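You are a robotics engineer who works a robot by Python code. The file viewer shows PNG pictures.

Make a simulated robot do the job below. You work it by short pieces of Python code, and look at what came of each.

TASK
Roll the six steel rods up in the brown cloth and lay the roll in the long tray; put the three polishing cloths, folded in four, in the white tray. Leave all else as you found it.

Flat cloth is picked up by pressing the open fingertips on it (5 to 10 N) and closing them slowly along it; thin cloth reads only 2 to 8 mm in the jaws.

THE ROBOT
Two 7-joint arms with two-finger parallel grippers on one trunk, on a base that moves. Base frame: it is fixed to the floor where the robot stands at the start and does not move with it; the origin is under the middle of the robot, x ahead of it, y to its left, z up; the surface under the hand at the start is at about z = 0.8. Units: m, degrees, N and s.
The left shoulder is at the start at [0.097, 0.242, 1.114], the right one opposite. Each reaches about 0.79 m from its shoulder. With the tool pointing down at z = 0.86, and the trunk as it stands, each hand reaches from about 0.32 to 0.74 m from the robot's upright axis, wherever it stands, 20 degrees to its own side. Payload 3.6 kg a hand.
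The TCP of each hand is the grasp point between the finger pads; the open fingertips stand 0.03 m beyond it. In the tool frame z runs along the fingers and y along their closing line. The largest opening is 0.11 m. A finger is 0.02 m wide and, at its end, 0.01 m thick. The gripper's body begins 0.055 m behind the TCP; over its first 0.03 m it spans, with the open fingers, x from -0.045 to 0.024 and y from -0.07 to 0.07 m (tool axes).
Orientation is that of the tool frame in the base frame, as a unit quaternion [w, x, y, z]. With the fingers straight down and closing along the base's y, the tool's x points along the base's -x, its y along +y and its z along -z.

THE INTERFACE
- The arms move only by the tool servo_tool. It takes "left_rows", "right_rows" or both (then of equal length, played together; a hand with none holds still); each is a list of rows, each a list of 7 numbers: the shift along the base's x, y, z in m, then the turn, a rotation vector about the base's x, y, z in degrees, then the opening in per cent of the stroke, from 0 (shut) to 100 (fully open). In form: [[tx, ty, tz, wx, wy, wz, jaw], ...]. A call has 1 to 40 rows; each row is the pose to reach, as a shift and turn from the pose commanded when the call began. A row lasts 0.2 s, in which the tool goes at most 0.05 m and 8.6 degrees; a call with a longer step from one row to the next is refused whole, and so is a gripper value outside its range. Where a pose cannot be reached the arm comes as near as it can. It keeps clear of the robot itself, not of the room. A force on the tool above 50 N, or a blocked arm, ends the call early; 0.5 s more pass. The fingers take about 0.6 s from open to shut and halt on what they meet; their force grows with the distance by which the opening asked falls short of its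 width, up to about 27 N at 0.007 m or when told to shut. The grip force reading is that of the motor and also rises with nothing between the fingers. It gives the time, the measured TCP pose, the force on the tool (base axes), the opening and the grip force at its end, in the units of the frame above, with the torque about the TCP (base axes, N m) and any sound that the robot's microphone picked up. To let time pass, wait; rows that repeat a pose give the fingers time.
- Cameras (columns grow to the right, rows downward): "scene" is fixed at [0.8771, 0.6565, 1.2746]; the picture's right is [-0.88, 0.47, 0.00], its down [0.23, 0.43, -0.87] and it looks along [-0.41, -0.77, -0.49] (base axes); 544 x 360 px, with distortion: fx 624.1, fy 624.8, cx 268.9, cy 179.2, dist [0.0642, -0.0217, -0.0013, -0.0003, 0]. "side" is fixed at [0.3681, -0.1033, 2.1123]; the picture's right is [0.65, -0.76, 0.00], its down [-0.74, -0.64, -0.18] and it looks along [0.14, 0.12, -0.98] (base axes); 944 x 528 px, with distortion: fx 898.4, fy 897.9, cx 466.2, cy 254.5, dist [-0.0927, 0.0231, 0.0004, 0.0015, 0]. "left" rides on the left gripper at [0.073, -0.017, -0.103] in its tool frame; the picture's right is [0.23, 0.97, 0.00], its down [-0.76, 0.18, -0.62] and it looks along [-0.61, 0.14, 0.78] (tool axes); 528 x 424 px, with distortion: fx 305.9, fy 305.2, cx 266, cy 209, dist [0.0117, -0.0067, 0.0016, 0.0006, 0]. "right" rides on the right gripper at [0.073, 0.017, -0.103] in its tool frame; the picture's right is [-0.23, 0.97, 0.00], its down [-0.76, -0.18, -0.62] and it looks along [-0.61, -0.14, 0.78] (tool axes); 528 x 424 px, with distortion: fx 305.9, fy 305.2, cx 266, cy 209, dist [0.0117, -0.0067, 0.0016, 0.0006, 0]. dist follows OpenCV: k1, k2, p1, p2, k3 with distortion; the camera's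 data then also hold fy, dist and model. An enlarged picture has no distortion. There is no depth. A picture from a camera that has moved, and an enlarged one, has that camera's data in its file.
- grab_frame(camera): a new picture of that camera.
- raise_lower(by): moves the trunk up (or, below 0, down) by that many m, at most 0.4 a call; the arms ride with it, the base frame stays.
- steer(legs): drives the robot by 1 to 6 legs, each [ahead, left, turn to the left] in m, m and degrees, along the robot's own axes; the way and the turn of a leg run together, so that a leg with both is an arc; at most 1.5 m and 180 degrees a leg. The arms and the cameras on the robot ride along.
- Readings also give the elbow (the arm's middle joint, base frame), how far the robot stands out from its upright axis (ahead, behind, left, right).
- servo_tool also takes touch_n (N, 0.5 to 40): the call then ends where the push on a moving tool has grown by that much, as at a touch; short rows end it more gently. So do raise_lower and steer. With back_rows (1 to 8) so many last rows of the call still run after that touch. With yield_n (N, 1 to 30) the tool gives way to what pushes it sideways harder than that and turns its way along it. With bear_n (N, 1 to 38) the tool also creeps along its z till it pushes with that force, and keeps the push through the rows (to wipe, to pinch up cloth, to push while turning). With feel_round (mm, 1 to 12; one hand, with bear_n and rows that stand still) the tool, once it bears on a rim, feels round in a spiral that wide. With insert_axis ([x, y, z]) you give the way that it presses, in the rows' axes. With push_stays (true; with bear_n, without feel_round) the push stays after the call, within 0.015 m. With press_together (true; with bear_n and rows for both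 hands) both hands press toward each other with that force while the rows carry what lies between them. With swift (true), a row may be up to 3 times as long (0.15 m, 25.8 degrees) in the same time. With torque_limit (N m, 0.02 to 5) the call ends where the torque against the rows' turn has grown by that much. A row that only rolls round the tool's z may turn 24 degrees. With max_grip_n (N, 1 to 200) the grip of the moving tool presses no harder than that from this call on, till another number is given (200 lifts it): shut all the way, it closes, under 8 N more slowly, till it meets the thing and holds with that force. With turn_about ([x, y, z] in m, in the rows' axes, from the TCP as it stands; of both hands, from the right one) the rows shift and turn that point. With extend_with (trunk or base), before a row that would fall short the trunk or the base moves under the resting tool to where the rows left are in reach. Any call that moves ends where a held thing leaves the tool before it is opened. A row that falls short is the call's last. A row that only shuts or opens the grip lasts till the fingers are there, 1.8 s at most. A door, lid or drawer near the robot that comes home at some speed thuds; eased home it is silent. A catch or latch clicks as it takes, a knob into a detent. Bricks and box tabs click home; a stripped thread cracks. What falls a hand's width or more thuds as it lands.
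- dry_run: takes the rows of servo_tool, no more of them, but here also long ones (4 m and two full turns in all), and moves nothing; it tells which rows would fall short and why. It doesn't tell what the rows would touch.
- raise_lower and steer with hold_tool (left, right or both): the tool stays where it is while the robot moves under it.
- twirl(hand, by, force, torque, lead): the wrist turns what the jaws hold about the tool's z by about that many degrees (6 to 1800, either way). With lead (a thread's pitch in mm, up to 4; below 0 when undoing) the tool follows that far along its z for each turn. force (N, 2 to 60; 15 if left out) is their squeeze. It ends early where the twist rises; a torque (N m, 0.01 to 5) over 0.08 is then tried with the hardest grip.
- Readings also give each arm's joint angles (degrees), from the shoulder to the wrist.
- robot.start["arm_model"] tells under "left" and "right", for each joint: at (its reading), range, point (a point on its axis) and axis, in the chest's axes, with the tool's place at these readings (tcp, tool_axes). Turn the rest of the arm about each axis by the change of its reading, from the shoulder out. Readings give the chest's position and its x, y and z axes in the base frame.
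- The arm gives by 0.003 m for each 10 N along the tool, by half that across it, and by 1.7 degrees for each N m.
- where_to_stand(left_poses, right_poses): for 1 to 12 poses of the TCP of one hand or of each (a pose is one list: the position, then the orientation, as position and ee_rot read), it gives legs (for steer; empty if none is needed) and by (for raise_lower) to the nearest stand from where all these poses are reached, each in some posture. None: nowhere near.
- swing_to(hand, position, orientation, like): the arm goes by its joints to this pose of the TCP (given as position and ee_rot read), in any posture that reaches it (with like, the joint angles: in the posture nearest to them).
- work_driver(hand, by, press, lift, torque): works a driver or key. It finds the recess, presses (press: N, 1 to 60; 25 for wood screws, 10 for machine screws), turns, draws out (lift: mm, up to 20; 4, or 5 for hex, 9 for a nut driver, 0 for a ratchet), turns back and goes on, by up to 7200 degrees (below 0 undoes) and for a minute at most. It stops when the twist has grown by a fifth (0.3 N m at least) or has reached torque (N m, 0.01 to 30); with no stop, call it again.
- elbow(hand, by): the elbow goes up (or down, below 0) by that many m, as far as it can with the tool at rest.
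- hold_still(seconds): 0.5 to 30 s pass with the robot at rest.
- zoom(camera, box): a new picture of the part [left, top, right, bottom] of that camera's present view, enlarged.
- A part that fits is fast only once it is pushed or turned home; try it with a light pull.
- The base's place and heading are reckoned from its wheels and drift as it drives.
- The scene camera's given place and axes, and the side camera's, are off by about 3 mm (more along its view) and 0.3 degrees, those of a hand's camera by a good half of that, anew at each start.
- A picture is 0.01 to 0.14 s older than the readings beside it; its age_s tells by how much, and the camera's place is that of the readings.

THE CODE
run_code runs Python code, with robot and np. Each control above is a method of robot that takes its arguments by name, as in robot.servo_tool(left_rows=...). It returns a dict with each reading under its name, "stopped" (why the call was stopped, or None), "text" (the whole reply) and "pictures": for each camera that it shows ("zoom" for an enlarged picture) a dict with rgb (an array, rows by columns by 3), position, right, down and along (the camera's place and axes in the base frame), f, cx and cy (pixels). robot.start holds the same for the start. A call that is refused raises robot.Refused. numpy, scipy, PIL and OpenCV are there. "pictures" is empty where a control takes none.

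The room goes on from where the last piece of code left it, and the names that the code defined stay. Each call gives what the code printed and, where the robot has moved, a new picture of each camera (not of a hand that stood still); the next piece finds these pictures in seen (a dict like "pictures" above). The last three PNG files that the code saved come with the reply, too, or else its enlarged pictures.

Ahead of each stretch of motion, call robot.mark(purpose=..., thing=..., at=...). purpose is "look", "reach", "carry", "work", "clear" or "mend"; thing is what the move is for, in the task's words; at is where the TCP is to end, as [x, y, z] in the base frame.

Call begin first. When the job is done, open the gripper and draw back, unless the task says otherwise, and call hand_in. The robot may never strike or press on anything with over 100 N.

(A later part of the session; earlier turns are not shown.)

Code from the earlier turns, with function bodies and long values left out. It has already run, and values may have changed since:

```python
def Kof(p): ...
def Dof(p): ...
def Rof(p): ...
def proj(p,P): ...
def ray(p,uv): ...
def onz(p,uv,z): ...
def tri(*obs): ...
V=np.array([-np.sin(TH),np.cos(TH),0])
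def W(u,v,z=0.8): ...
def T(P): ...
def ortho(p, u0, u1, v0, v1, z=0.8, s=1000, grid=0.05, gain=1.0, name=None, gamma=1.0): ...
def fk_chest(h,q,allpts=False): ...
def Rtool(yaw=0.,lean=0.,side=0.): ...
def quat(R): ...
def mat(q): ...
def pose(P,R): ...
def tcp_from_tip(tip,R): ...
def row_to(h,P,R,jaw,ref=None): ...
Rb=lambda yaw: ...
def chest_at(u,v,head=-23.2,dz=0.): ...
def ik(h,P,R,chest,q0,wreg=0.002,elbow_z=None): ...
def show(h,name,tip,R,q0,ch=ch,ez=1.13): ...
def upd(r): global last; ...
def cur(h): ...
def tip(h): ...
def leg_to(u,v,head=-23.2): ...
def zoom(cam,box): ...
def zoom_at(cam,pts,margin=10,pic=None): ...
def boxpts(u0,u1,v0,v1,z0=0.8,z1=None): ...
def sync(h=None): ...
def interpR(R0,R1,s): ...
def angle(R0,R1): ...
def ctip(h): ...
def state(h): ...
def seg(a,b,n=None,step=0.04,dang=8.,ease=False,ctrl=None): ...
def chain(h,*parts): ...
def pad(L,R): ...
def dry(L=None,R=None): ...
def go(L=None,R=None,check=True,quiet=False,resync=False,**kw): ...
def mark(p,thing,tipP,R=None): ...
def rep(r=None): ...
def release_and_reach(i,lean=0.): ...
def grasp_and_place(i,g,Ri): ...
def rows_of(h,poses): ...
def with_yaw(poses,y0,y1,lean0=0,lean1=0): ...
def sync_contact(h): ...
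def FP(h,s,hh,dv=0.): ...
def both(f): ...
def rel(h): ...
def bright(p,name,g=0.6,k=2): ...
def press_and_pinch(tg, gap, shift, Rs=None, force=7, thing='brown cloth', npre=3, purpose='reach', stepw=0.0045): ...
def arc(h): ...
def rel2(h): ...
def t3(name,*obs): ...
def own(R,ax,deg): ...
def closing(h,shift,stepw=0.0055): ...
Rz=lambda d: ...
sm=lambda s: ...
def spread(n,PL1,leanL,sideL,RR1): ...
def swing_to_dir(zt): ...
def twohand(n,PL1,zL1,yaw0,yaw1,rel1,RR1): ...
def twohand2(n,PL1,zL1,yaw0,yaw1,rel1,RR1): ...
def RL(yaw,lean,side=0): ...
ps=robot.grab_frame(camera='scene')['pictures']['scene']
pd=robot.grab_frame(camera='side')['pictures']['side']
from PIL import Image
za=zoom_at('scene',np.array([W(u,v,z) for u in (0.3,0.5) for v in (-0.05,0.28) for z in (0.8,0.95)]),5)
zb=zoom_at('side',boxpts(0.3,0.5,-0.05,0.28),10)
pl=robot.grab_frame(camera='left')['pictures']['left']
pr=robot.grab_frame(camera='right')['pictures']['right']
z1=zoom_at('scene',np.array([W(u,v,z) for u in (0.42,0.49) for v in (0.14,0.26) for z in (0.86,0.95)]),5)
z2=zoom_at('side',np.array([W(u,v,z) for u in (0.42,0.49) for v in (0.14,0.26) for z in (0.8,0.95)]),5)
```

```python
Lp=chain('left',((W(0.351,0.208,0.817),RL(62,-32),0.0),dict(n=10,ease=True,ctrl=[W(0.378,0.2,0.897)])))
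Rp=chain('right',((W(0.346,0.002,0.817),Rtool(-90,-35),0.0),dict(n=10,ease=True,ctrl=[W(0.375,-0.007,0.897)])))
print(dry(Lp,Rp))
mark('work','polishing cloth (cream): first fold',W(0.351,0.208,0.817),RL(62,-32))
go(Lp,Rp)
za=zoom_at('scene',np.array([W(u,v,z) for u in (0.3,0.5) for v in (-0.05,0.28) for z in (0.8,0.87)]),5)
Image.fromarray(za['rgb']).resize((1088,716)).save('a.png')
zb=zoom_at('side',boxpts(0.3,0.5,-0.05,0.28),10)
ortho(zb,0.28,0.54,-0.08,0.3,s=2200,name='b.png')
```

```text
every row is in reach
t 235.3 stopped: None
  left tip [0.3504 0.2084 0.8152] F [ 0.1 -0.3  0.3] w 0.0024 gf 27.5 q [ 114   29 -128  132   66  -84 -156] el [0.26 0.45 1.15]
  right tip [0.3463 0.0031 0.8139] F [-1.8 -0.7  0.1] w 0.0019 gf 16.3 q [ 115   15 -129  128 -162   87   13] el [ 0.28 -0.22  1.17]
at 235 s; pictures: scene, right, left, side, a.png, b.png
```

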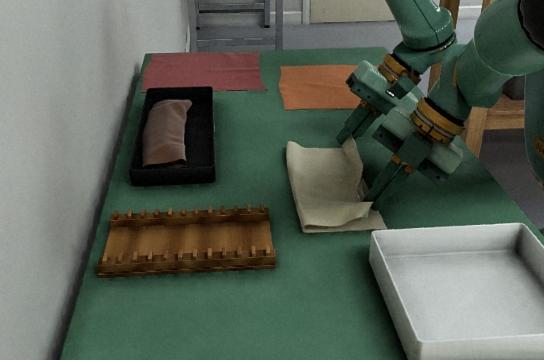

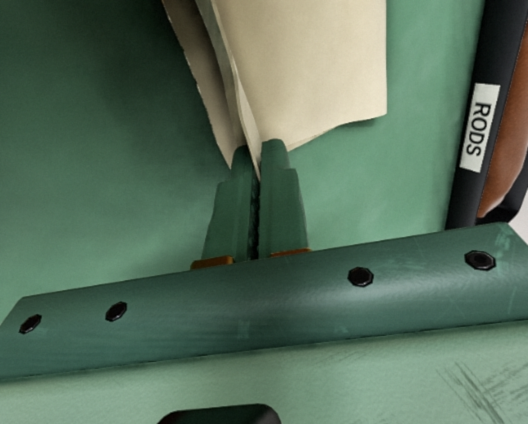

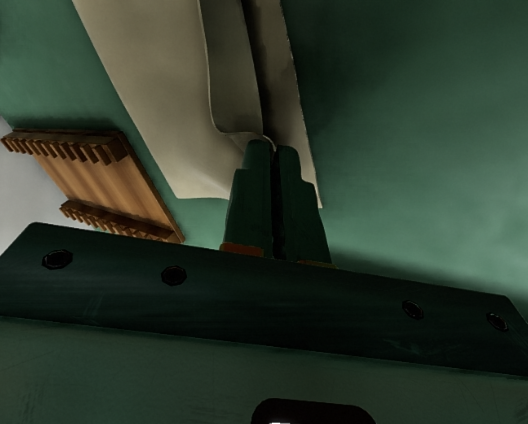

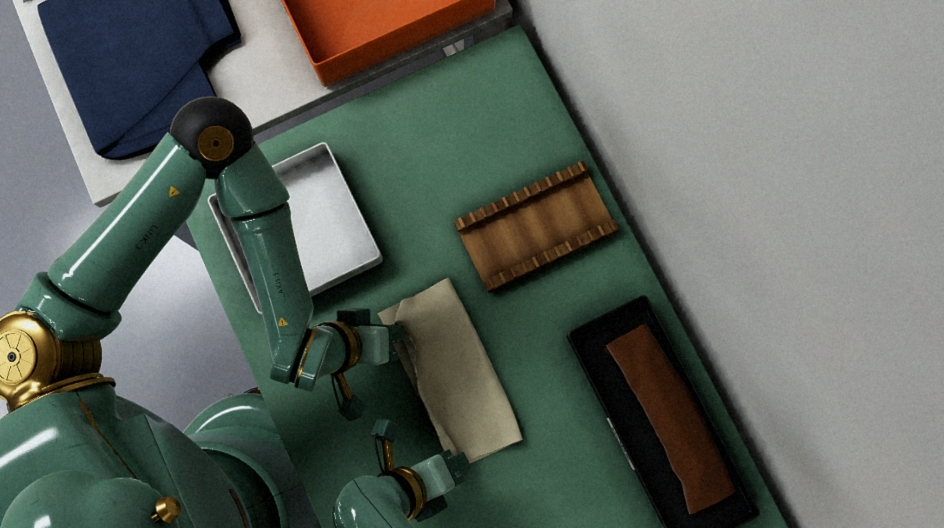

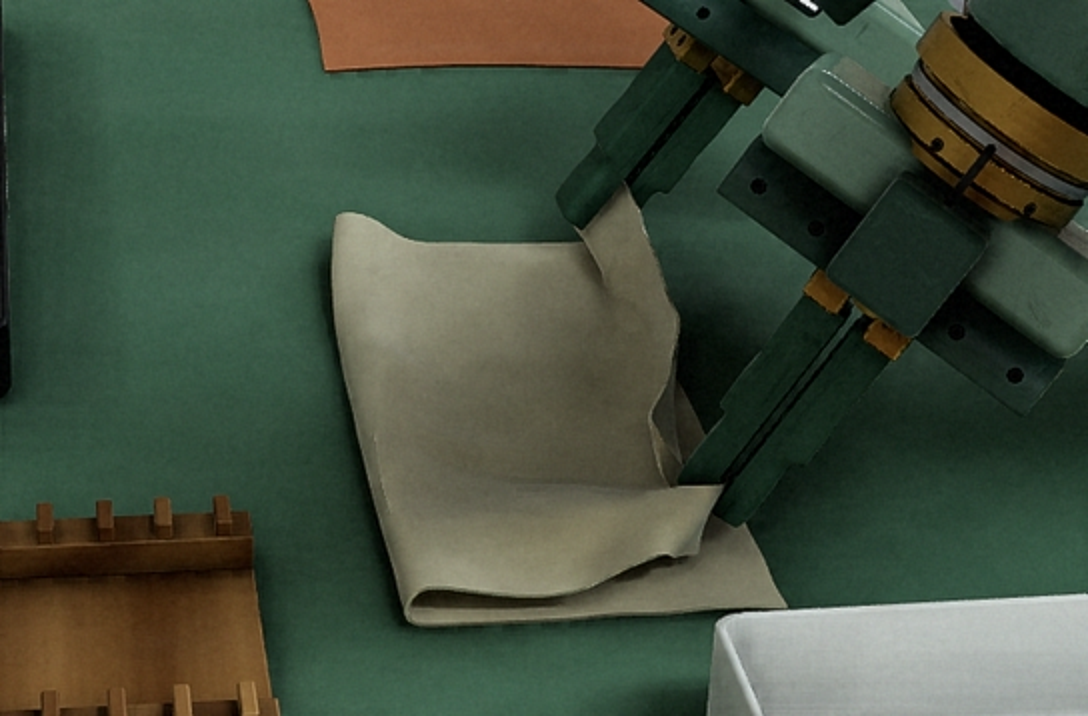

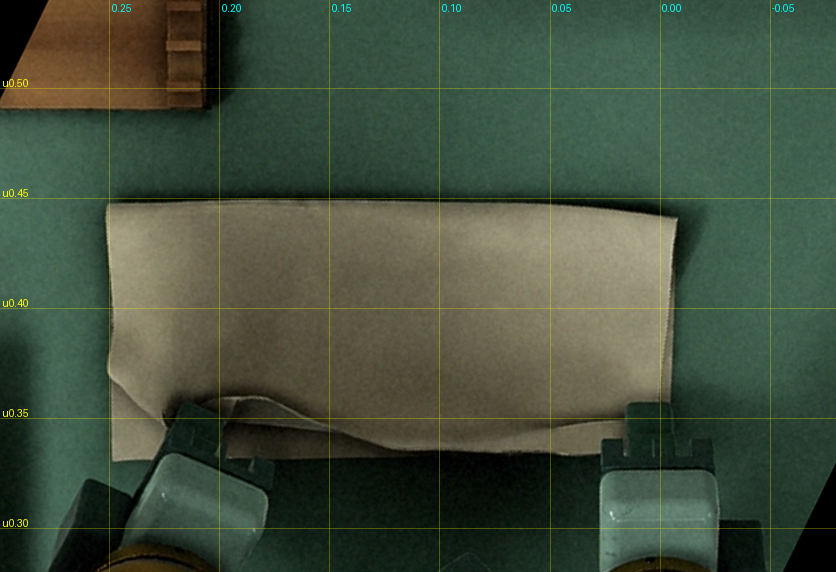

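```python
z1=zoom_at('scene',np.array([W(u,v,z) for u in (0.325,0.42) for v in (0.17,0.26) for z in (0.8,0.84)]),3)
Image.fromarray(z1['rgb']).resize((1088,int(z1['rgb'].shape[0]*1088/z1['rgb'].shape[1]))).save('a.png')
z2=zoom_at('side',np.array([W(u,v,z) for u in (0.32,0.42) for v in (0.14,0.26) for z in (0.8,0.83)]),5)
Image.fromarray(z2['rgb']).save('b.png')
z3=zoom('left',[150,20,380,230])
bright(z3,'c.png',1.6,1)
```

```text
at 235 s; pictures: a.png, b.png, c.png
```

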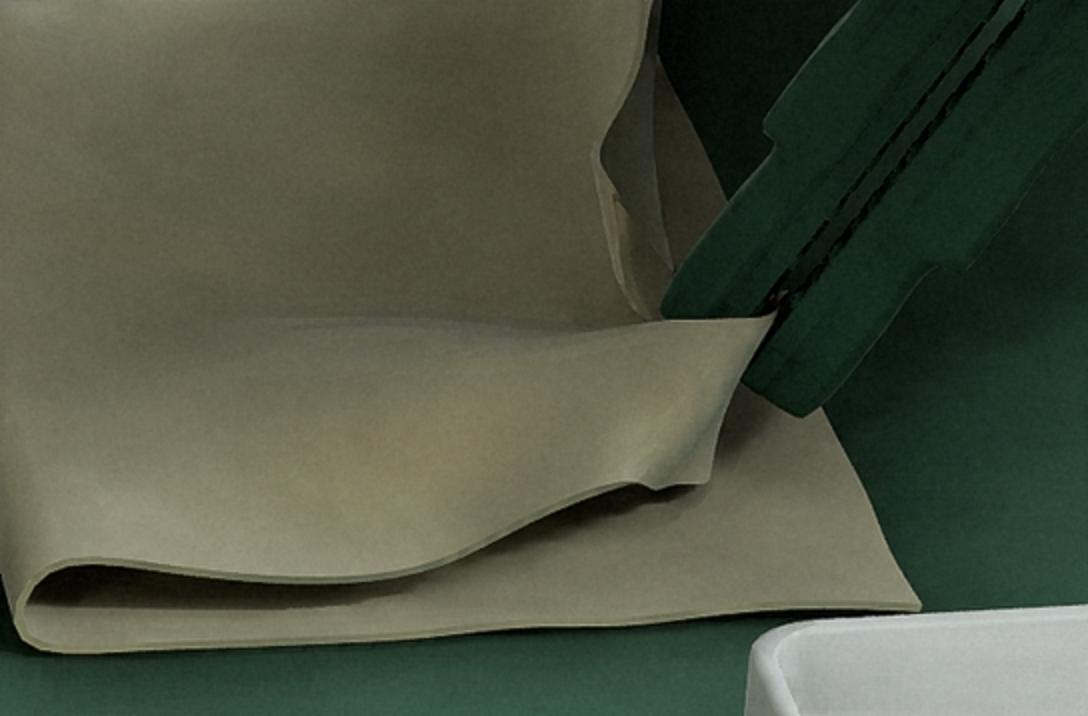

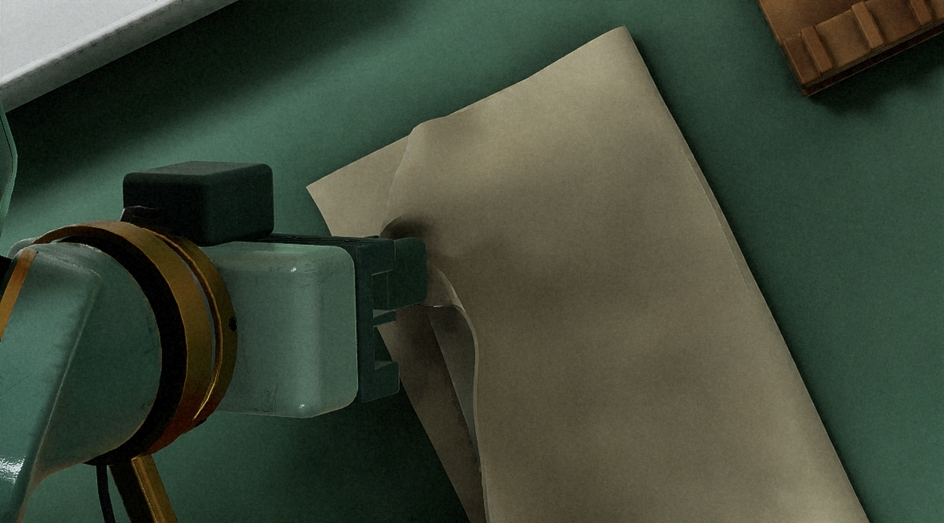

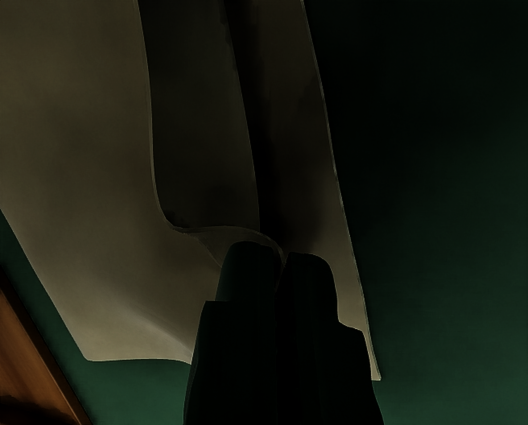

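```python
for yaw,lean in ((58,-5),(50,-5),(45,0),(50,5),(40,5)):
    Lp=chain('left',((W(0.340,0.212,0.842),RL(yaw,lean),0.0),dict(ease=True)))
    print(yaw,lean,len(Lp),dry(Lp,None))
```

```text
58 -5 5 left hand would fall short: row 3, 4, 5 (row 3: joint 3, 7 at its end (1 is at the shoulder); short by 0.005 m and 4.0 degrees; another posture of the arm reaches the last pose; with extend_with the robot looks for a place from which the rows are in reach)
50 -5 5 left hand would fall short: row 3, 4, 5 (row 3: joint 3, 7 at its end (1 is at the shoulder); short by 0.006 m and 6.0 degrees; another posture of the arm reaches the last pose; with extend_with the robot looks for a place from which the rows are in reach)
45 0 7 left hand would fall short: row 4, 5, 6, 7 (row 4: joint 3, 7 at its end (1 is at the shoulder); short by 0.008 m and 8.0 degrees; another posture of the arm reaches the last pose; with extend_with the robot looks for a place from which the rows are in reach)
50 5 7 left hand would fall short: row 4, 5, 6, 7 (row 4: joint 3, 7 at its end (1 is at the shoulder); short by 0.009 m and 10.0 degrees; another posture of the arm reaches the last pose; with extend_with the robot looks for a place from which the rows are in reach)
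40 5 8 left hand would fall short: row 4, 5, 6, 7, 8 (row 4: joint 3, 7 at its end (1 is at the shoulder); short by 0.007 m and 8.0 degrees; another posture of the arm reaches the last pose; with extend_with the robot looks for a place from which the rows are in reach)
at 235 s; pictures: scene, side
```

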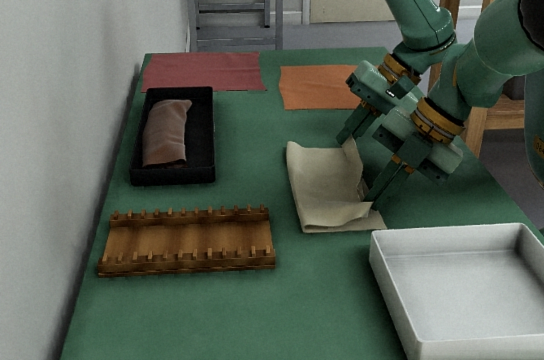

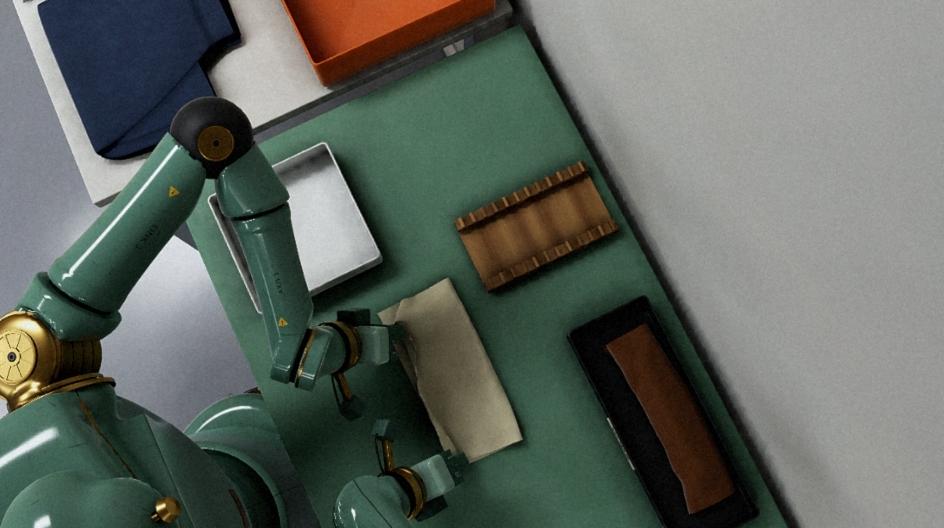

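```python
print([ (j['range']) for j in robot.start['arm_model']['left']['joints']] if isinstance(robot.start['arm_model']['left'],dict) and 'joints' in robot.start['arm_model']['left'] else robot.start['arm_model']['left'].keys())
for yaw in (50,62,75,90):
  for lean,side in ((-25,0),(-18,0),(-10,0),(0,0),(-18,-15),(-10,-15),(-18,15),(-5,15)):
    Lp=chain('left',((W(0.340,0.212,0.842),RL(yaw,lean,side),0.0),dict(ease=True)))
    print(yaw,lean,side,len(Lp),dry(Lp,None)[:110])
```

```text
dict_keys(['at', 'range', 'point', 'axis', 'slides', 'tcp', 'tool_axes'])
50 -25 0 3 every row is in reach
50 -18 0 4 left hand would fall short: row 4 (row 4: joint 3, 7 at its end (1 is at the shoulder); short by 0.007 m and 5
50 -10 0 5 left hand would fall short: row 3, 4, 5 (row 3: joint 3, 7 at its end (1 is at the shoulder); short by 0.004 m
50 0 0 6 left hand would fall short: row 3, 4, 5, 6 (row 3: joint 3, 7 at its end (1 is at the shoulder); short by 0.00
50 -18 -15 5 every row is in reach
50 -10 -15 6 left hand would fall short: row 4, 5, 6 (row 4: joint 3, 7 at its end (1 is at the shoulder); short by 0.006 m
50 -18 15 4 left hand would fall short: row 4 (row 4: joint 3, 7 at its end (1 is at the shoulder); short by 0.008 m and 6
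50 -5 15 6 left hand would fall short: row 4, 5, 6 (row 4: joint 3, 7 at its end (1 is at the shoulder); short by 0.009 m
62 -25 0 2 every row is in reach
62 -18 0 3 every row is in reach
62 -10 0 4 left hand would fall short: row 3, 4 (row 3: joint 3, 7 at its end (1 is at the shoulder); short by 0.006 m an
62 0 0 6 left hand would fall short: row 4, 5, 6 (row 4: joint 3, 7 at its end (1 is at the shoulder); short by 0.009 m
62 -18 -15 4 every row is in reach
62 -10 -15 5 every row is in reach
62 -18 15 4 every row is in reach
62 -5 15 6 left hand would fall short: row 4, 5, 6 (row 4: joint 3, 7 at its end (1 is at the shoulder); short by 0.007 m
75 -25 0 3 every row is in reach
75 -18 0 4 every row is in reach
75 -10 0 5 every row is in reach
75 0 0 6 every row is in reach
75 -18 -15 4 every row is in reach
75 -10 -15 5 every row is in reach
75 -18 15 5 every row is in reach
75 -5 15 6 left hand would fall short: row 4, 5, 6 (row 4: joint 3, 7 at its end (1 is at the shoulder); short by 0.004 m
90 -25 0 5 every row is in reach
90 -18 0 6 every row is in reach
90 -10 0 6 every row is in reach
90 0 0 8 every row is in reach
90 -18 -15 6 every row is in reach
90 -10 -15 6 every row is in reach
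90 -18 15 7 every row is in reach
90 -5 15 8 every row is in reach
at 235 s; pictures: scene, side
```

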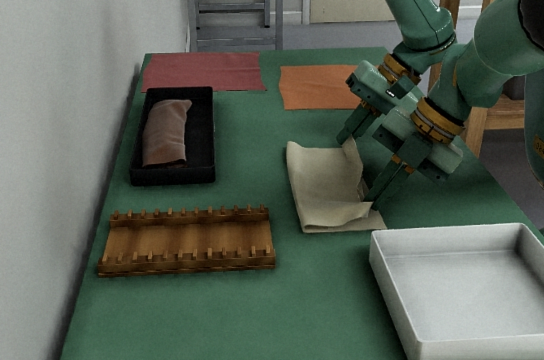

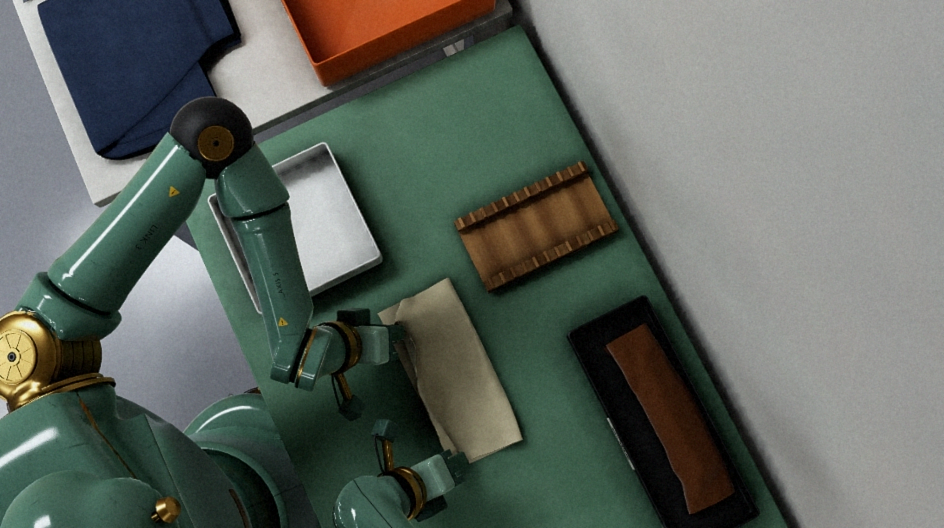

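```python
Lp=chain('left',((W(0.341,0.212,0.843),RL(73,-4,-6),0.0),dict(ease=True)))
print(dry(Lp,None))
mark('work','polishing cloth (cream): free the tucked corner',W(0.341,0.212,0.843),RL(73,-4,-6))
go(Lp,None)
z1=zoom_at('scene',np.array([W(u,v,z) for u in (0.31,0.46) for v in (0.12,0.26) for z in (0.8,0.87)]),3)
Image.fromarray(z1['rgb']).resize((1088,int(z1['rgb'].shape[0]*1088/z1['rgb'].shape[1]))).save('a.png')
```

```text
every row is in reach
t 237.1 stopped: None
  left tip [0.3401 0.2127 0.841 ] F [ 0.3 -2.3 -0.2] w 0.0024 gf 26.9 q [ 103   33 -101  115  113 -102 -173] el [0.26 0.47 1.11]
  right tip [0.3465 0.0025 0.814 ] F [-1.8  1.3  0.1] w 0.0019 gf 16.7 q [ 115   16 -129  128 -162   86   13] el [ 0.28 -0.22  1.17]
at 237 s; pictures: scene, left, side, a.png
```

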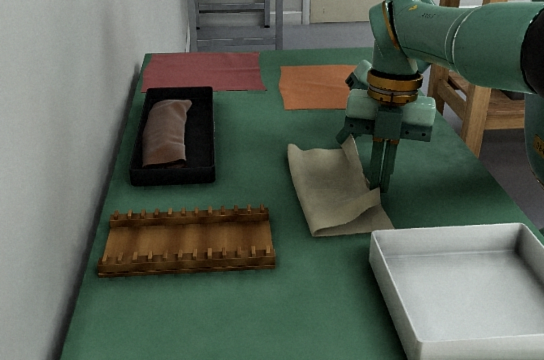

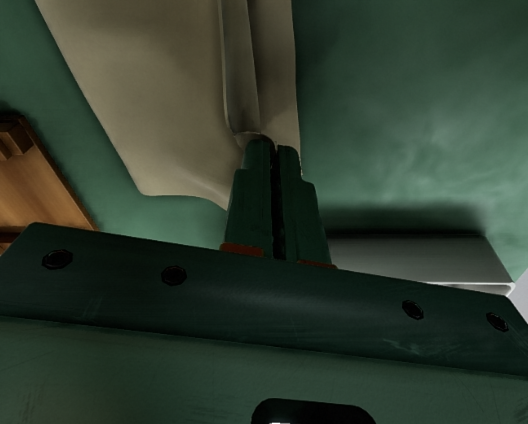

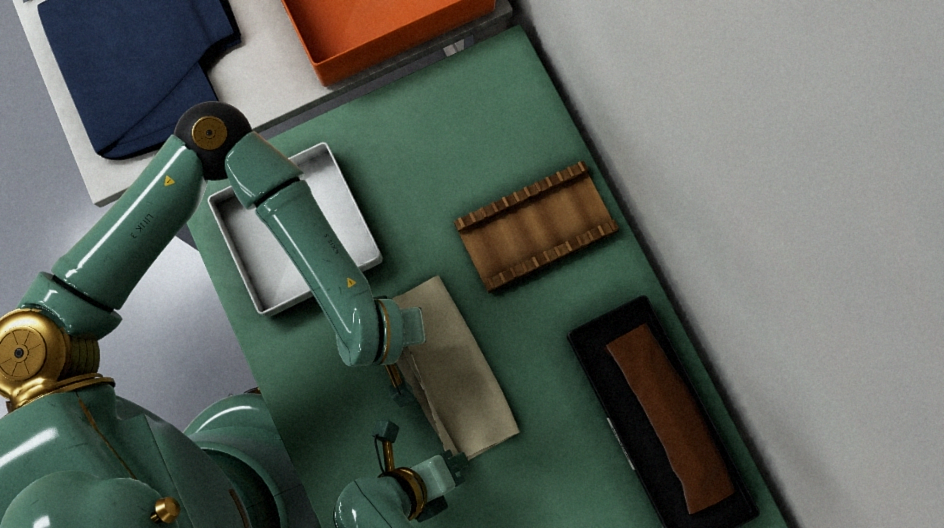

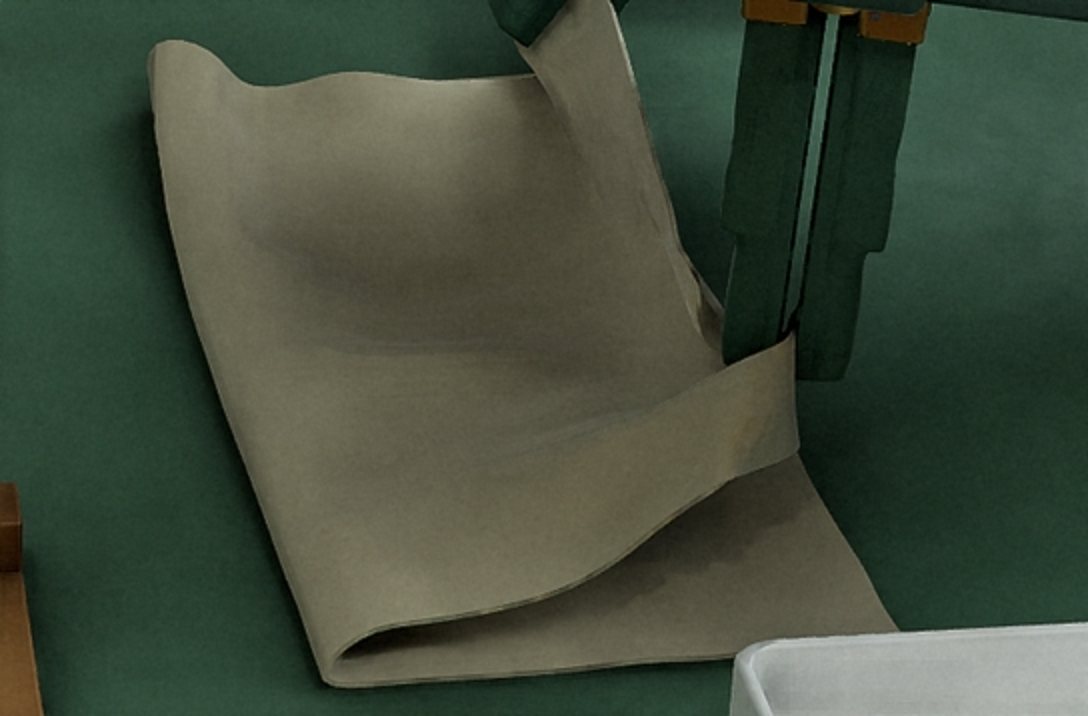

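```python
k=1088/z1['rgb'].shape[1]
print(T(onz(z1,(330/k,683/k),0.801)),T(onz(z1,(740/k,658/k),0.801)))
for px in ((350,650),(400,628),(540,598),(620,558),(730,482),(798,452),(793,335)):
    d=onz(z1,(px[0]/k,px[1]/k),0.8)-np.array(z1['position'])
    # intersect with plane v=0.25
    for vv in (0.25,0.235):
        t=(vv-np.array(z1['position'])@V)/(d@V);print(px,vv,T(np.array(z1['position'])+t*d),end=' ')
    print()
z2=zoom_at('scene',np.array([W(u,v,z) for u in (0.32,0.38) for v in (0.2,0.25) for z in (0.81,0.86)]),3)
bright(z2,'a.png',0.7,2)
z3=zoom('left',[190,60,340,180])
bright(z3,'c.png',0.6,2)
```

```text
[0.4307 0.2603 0.801 ] [0.35   0.2584 0.801 ]
(350, 650) 0.25 [0.4253 0.25   0.8015] (350, 650) 0.235 [0.4227 0.235  0.7913] 
(400, 628) 0.25 [0.4157 0.25   0.8061] (400, 628) 0.235 [0.4129 0.235  0.796 ] 
(540, 598) 0.25 [0.3884 0.25   0.8115] (540, 598) 0.235 [0.385  0.235  0.8016] 
(620, 558) 0.25 [0.3732 0.25   0.8199] (620, 558) 0.235 [0.3695 0.235  0.8102] 
(730, 482) 0.25 [0.3529 0.25   0.8362] (730, 482) 0.235 [0.3487 0.235  0.8268] 
(798, 452) 0.25 [0.3402 0.25   0.8423] (798, 452) 0.235 [0.3357 0.235  0.833 ] 
(793, 335) 0.25 [0.3434 0.25   0.8682] (793, 335) 0.235 [0.339  0.235  0.8595]
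at 237 s; pictures: a.png, c.png
```

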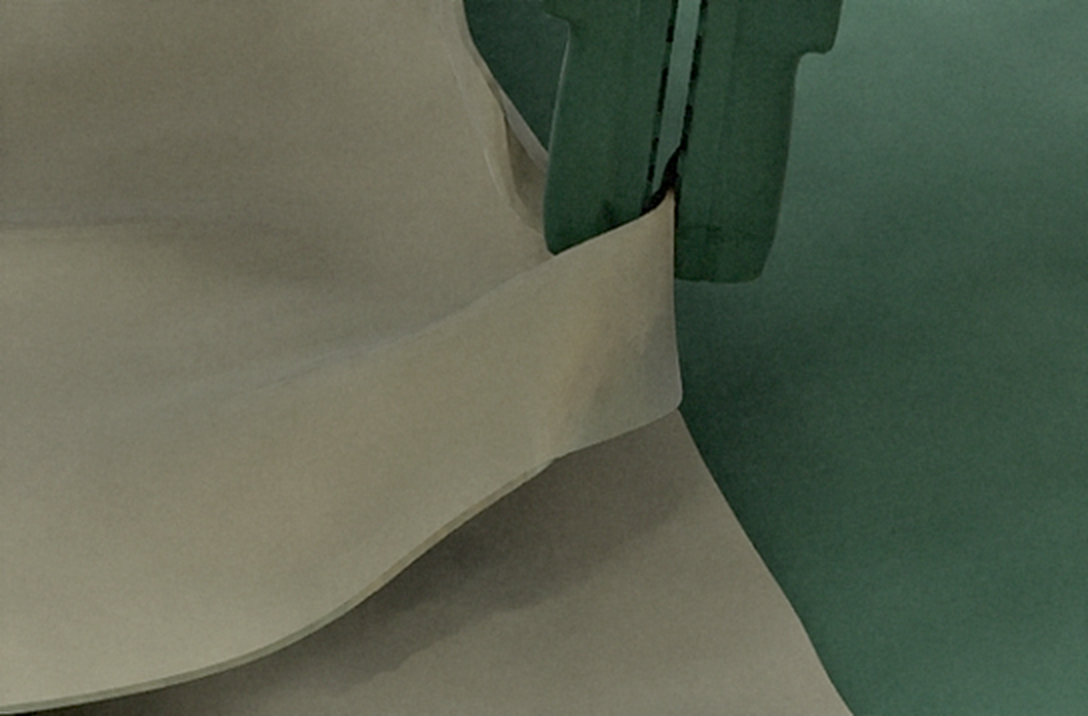

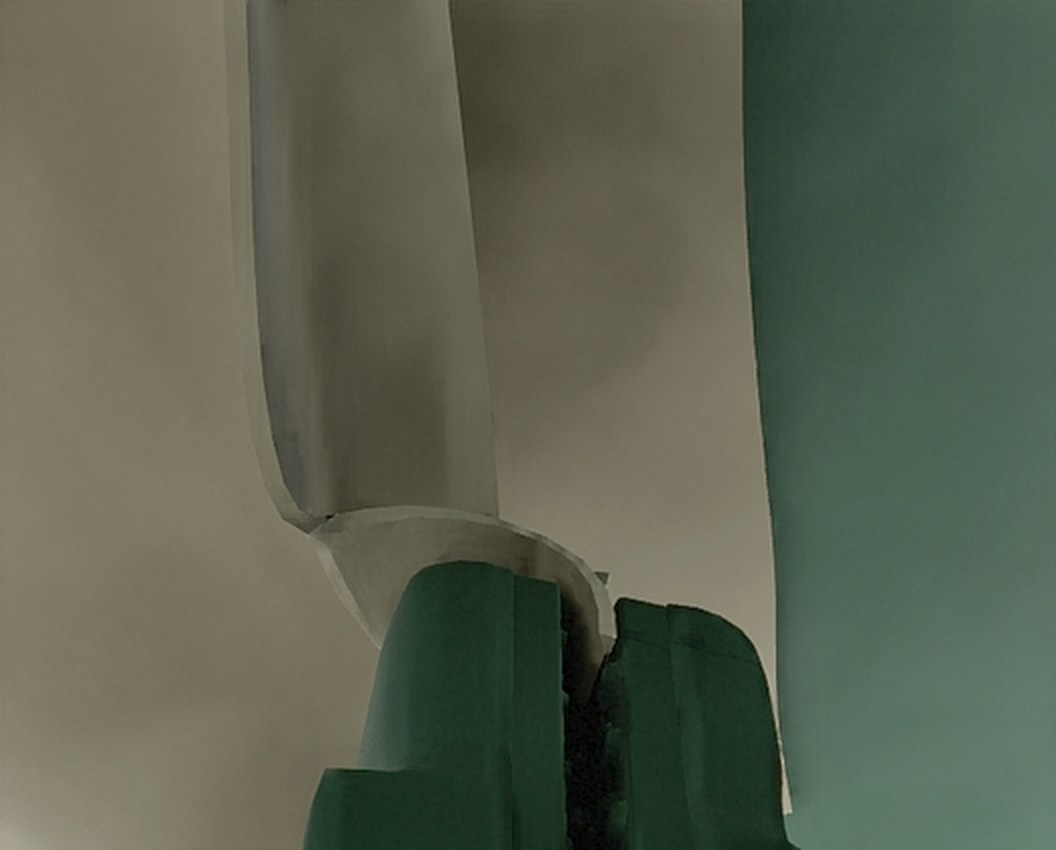

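```python
zb=zoom_at('side',boxpts(0.29,0.47,-0.05,0.28),10)
ortho(zb,0.28,0.48,-0.06,0.3,s=2600,name='b.png',grid=0.02)
pl=robot.grab_frame(camera='left')['pictures']['left'];pr=robot.grab_frame(camera='right')['pictures']['right']
ortho(pl,0.28,0.48,-0.06,0.3,s=2600,name='a.png',grid=0.02,gamma=0.7)
ortho(pr,0.28,0.48,-0.06,0.3,s=2600,name='c.png',grid=0.02)
```

```text
at 237 s; pictures: b.png, a.png, c.png
```

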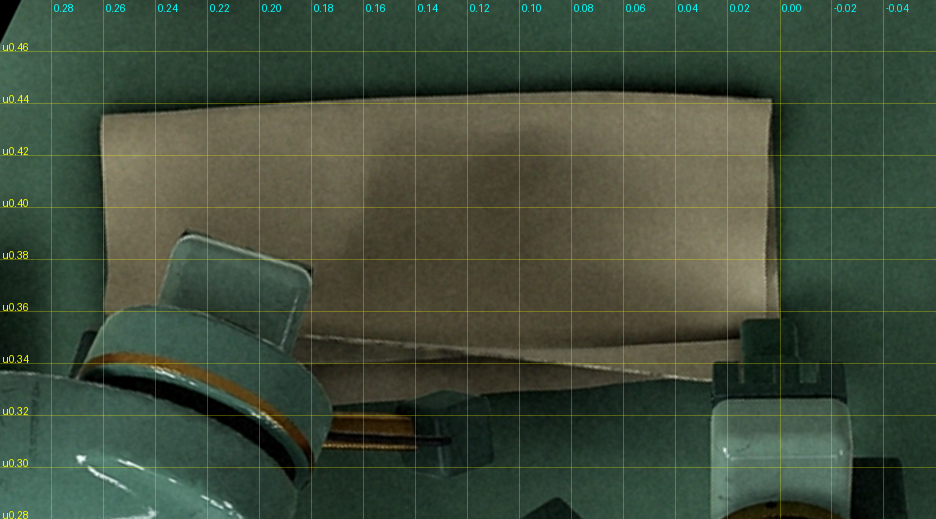

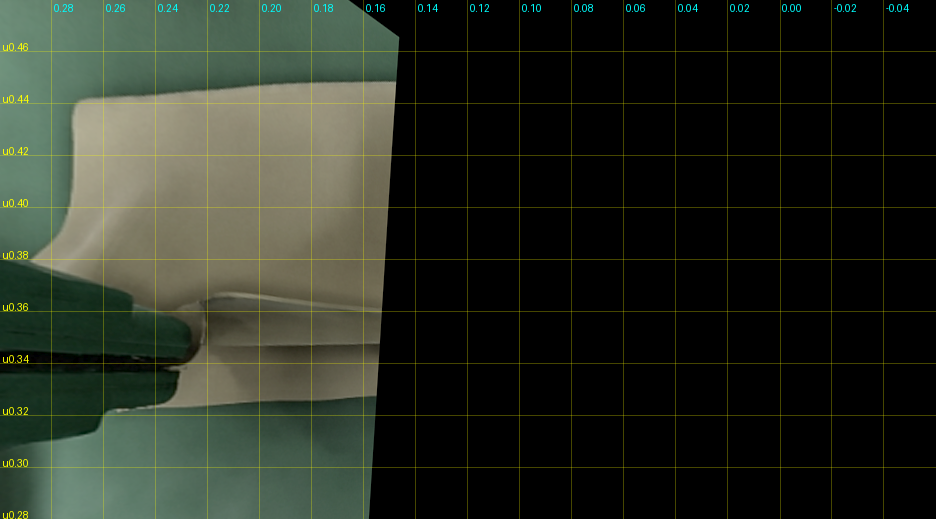

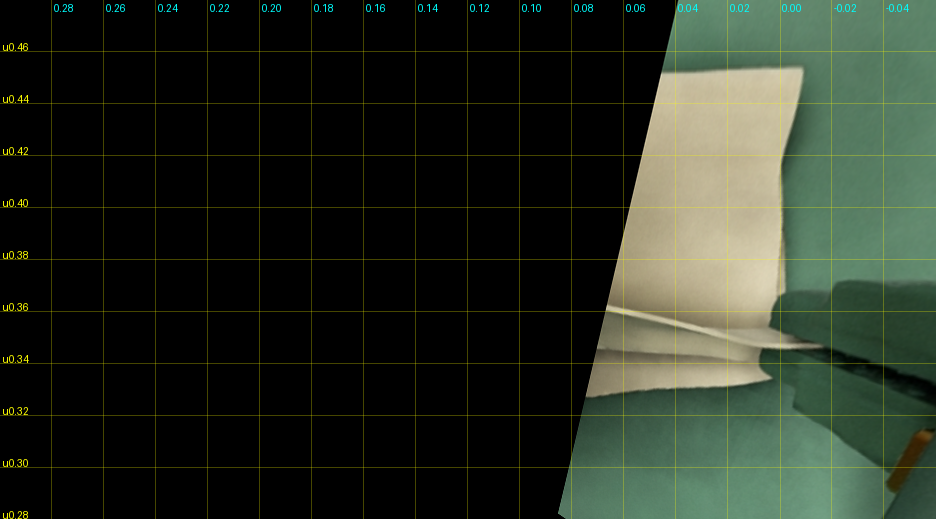

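```python
RL1=RL(75,-4,-6);RR1=Rtool(-90,-35)
Lp=chain('left',((W(0.358,0.211,0.840),RL1,0.0),dict(n=3,ease=True)),((W(0.358,0.211,0.840),RL1,0.03),dict(n=2)),((W(0.356,0.211,0.842),RL1,0.036),dict(n=1)),((W(0.352,0.205,0.90),RL(95,0,0),0.034),dict(n=4,ease=True)))
Rp=chain('right',((W(0.358,0.006,0.824),RR1,0.0),dict(n=3,ease=True)),((W(0.358,0.006,0.824),RR1,0.016),dict(n=2)),((W(0.353,0.005,0.828),RR1,0.02),dict(n=1)),((W(0.315,-0.03,0.885),Rtool(-90,-22),0.03),dict(n=4,ease=True,ctrl=[W(0.33,0.0,0.855)])))
print(dry(Lp,Rp))
mark('clear','polishing cloth (cream)',W(0.352,0.205,0.90),RL(95,0,0))
go(Lp,Rp,max_grip_n=200)
za=zoom_at('scene',np.array([W(u,v,z) for u in (0.3,0.5) for v in (-0.02,0.28) for z in (0.8,0.85)]),5)
Image.fromarray(za['rgb']).resize((1088,716)).save('a.png')
zb=zoom_at('side',boxpts(0.29,0.47,-0.05,0.28),10)
ortho(zb,0.28,0.48,-0.06,0.3,s=2600,name='b.png',grid=0.02)
```

```text
every row is in reach
t 240.2 stopped: None
  left tip [0.351  0.2058 0.8981] F [ 0.4 -0.2  0.2] w 0.0334 gf 0.0 q [ 108   35  -96  110  126 -103 -157] el [0.25 0.48 1.14]
  right tip [ 0.3154 -0.0296  0.8824] F [-0.9 -0.5  0. ] w 0.0307 gf 0.0 q [ 126   28 -121  134 -133   80   -3] el [ 0.25 -0.29  1.22]
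at 240 s; pictures: scene, right, left, side, a.png, b.png
```

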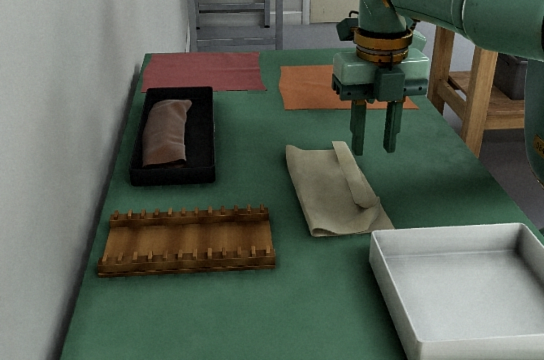

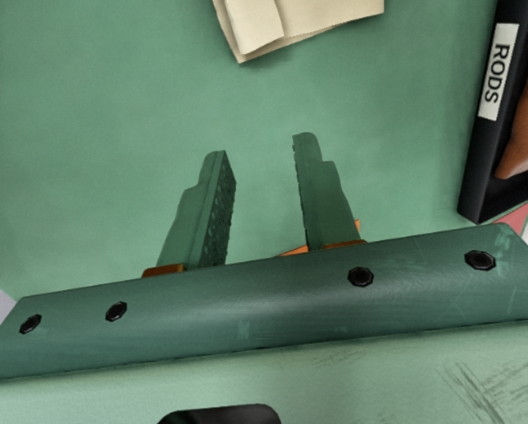

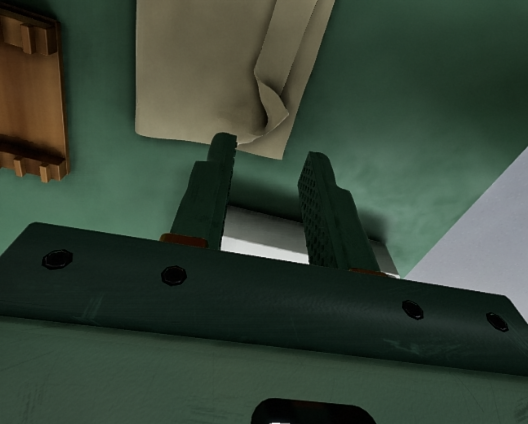

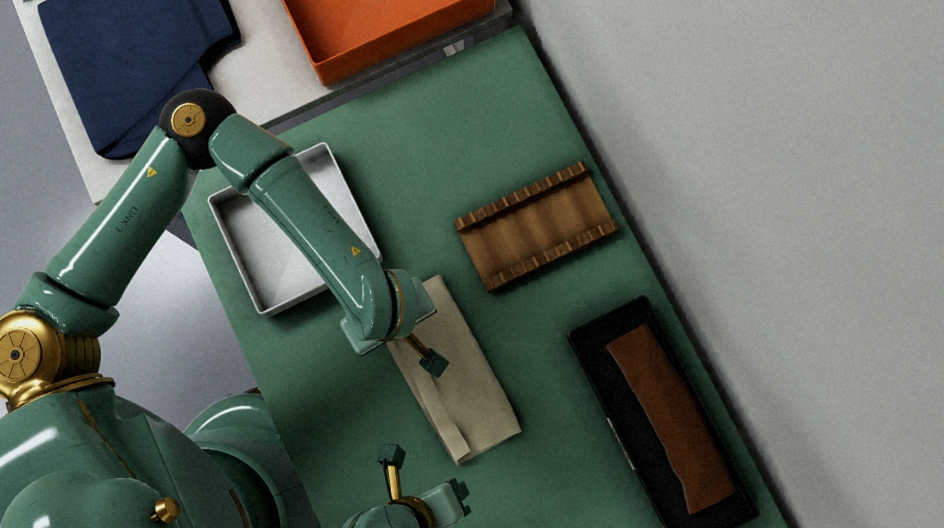

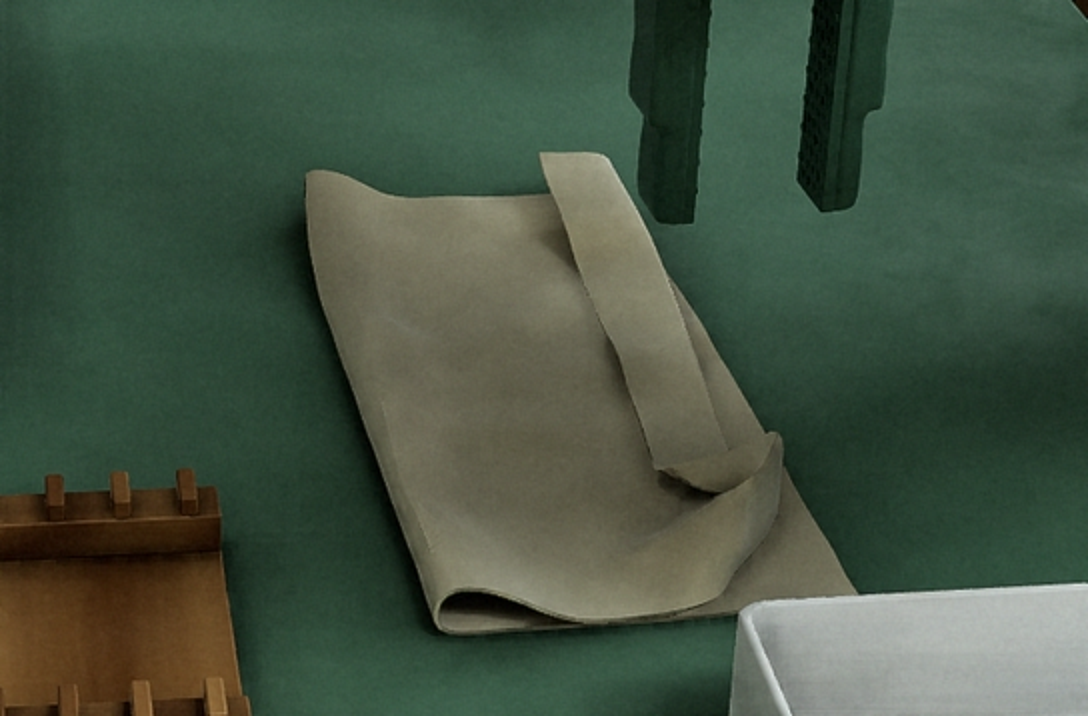

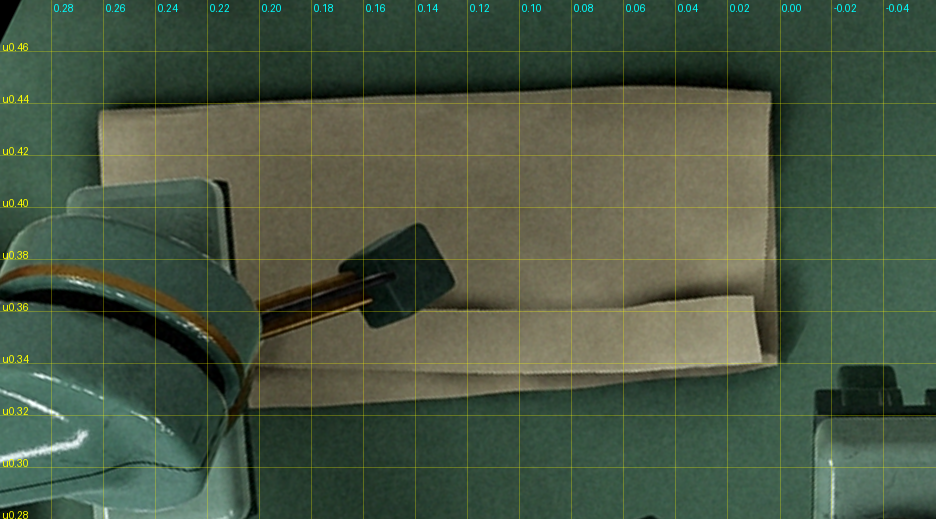

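```python
z1=zoom_at('scene',np.array([W(u,v,z) for u in (0.315,0.40) for v in (0.16,0.265) for z in (0.8,0.835)]),3)
bright(z1,'a.png',0.8,2)
z3=zoom('left',[200,30,330,170])
bright(z3,'b.png',0.7,2)
z4=zoom('right',[200,0,400,90])
bright(z4,'c.png',1.2,2)
```

```text
at 240 s; pictures: a.png, b.png, c.png
```

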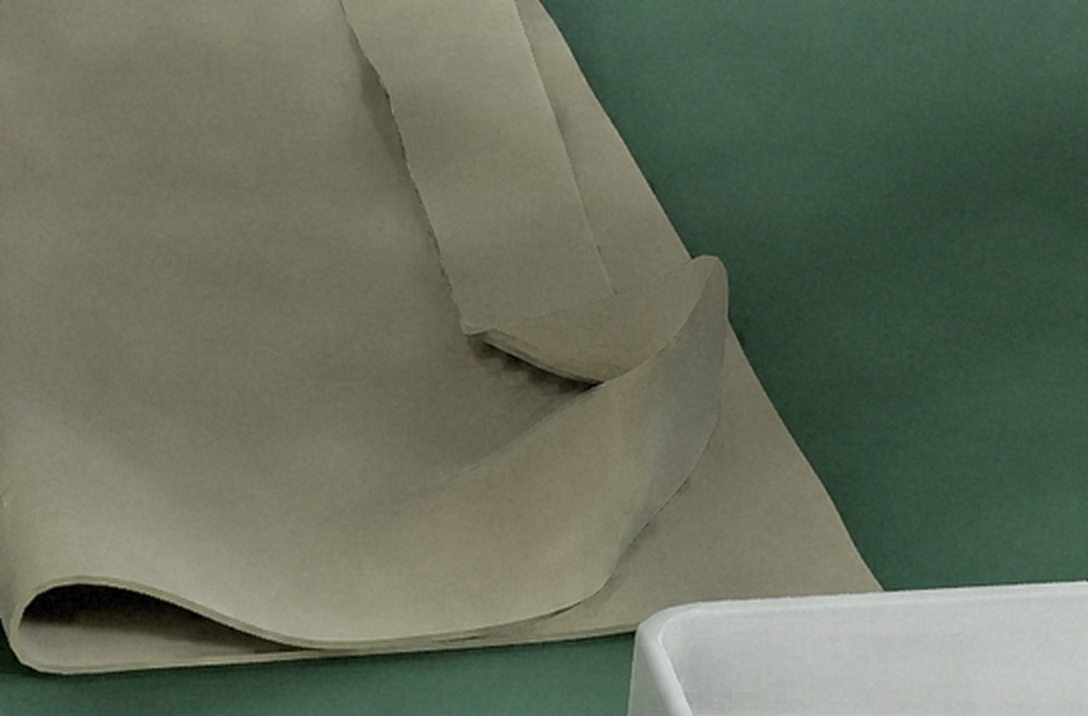

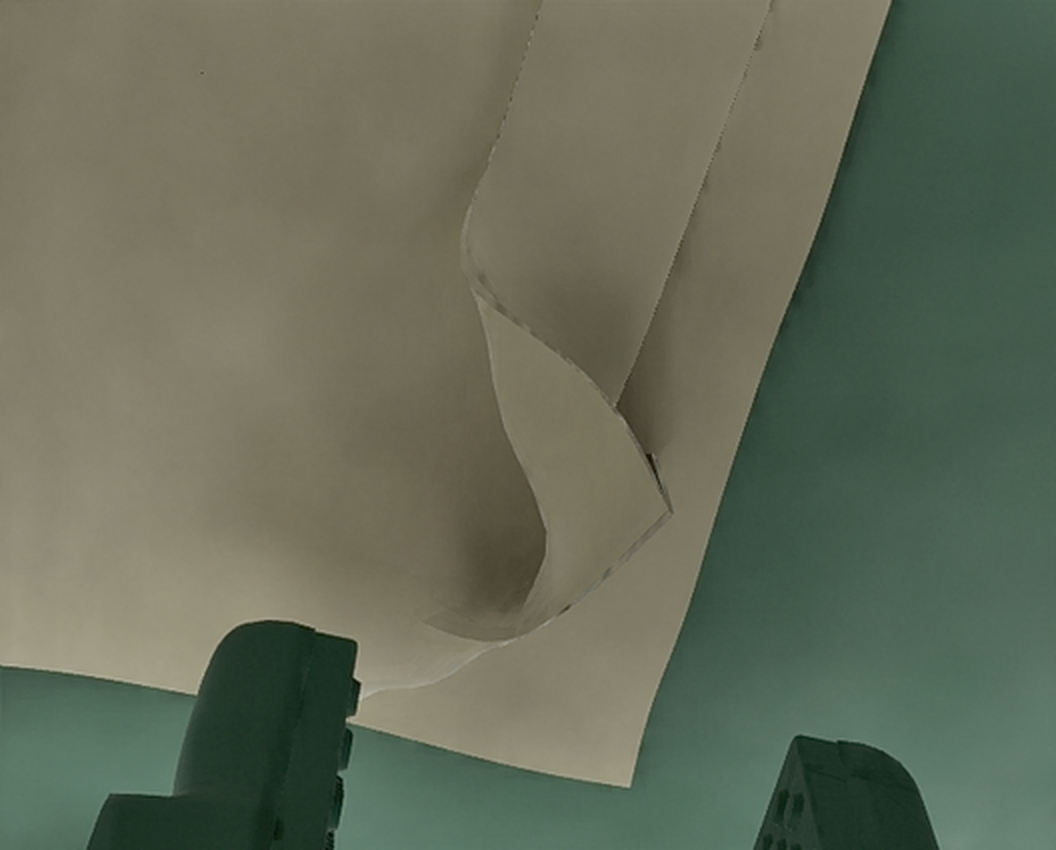

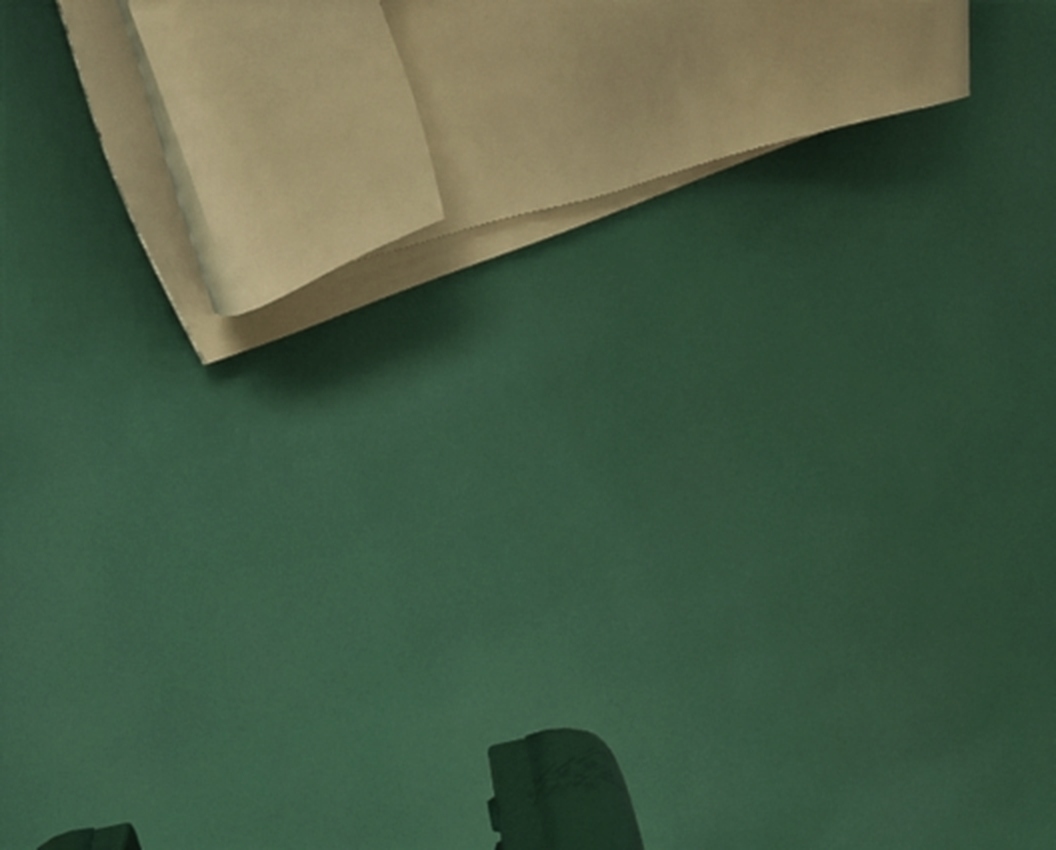

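```python
def hp(px,k=2): return (px[0]/k,px[1]/k)
t3('hem corner R',(za,hp((541,153))),(z4,hp((443,218))))
t3('hem loop top R',(za,hp((606,156))),(z4,hp((235,316))))
t3('fold end R',(za,hp((307,173))),(z4,hp((969,97))))
t3('P',(z1,hp((712,258))),(z3,hp((671,511))))
t3('K',(z1,hp((470,330))),(z3,hp((470,280))))
t3('K2',(z1,hp((490,333))),(z3,hp((480,295))))
t3('lower corner L',(z3,hp((631,786))),(z3,hp((631,786)))) if False else print('lower L',T(onz(z3,hp((631,786)),0.8015)),'lower R',T(onz(z4,hp((205,363)),0.8015)))
print('C',T(onz(z3,hp((652,456)),0.803)),T(onz(z3,hp((652,456)),0.812)))
print('cam',T(np.array(z3['position'])))
```

```text
hem corner R [0.3622 0.0085 0.8191] [0.0001 0.0001]
hem loop top R [0.338  0.0046 0.8145] [0.0012 0.0012]
fold end R [0.4399 0.0005 0.811 ] [0.0002 0.0002]
P [0.3329 0.2074 0.826 ] [0.0019 0.0019]
K [0.3617 0.1951 0.8089] [0.0012 0.0012]
K2 [0.3597 0.1964 0.809 ] [0.0017 0.0017]
lower L [0.3212 0.2542 0.8015] lower R [ 0.3353 -0.0013  0.8015]
C [0.335  0.2092 0.803 ] [0.3366 0.2063 0.812 ]
cam [0.375  0.136  1.0312]
at 240 s; pictures: none, as the robot has not moved
```

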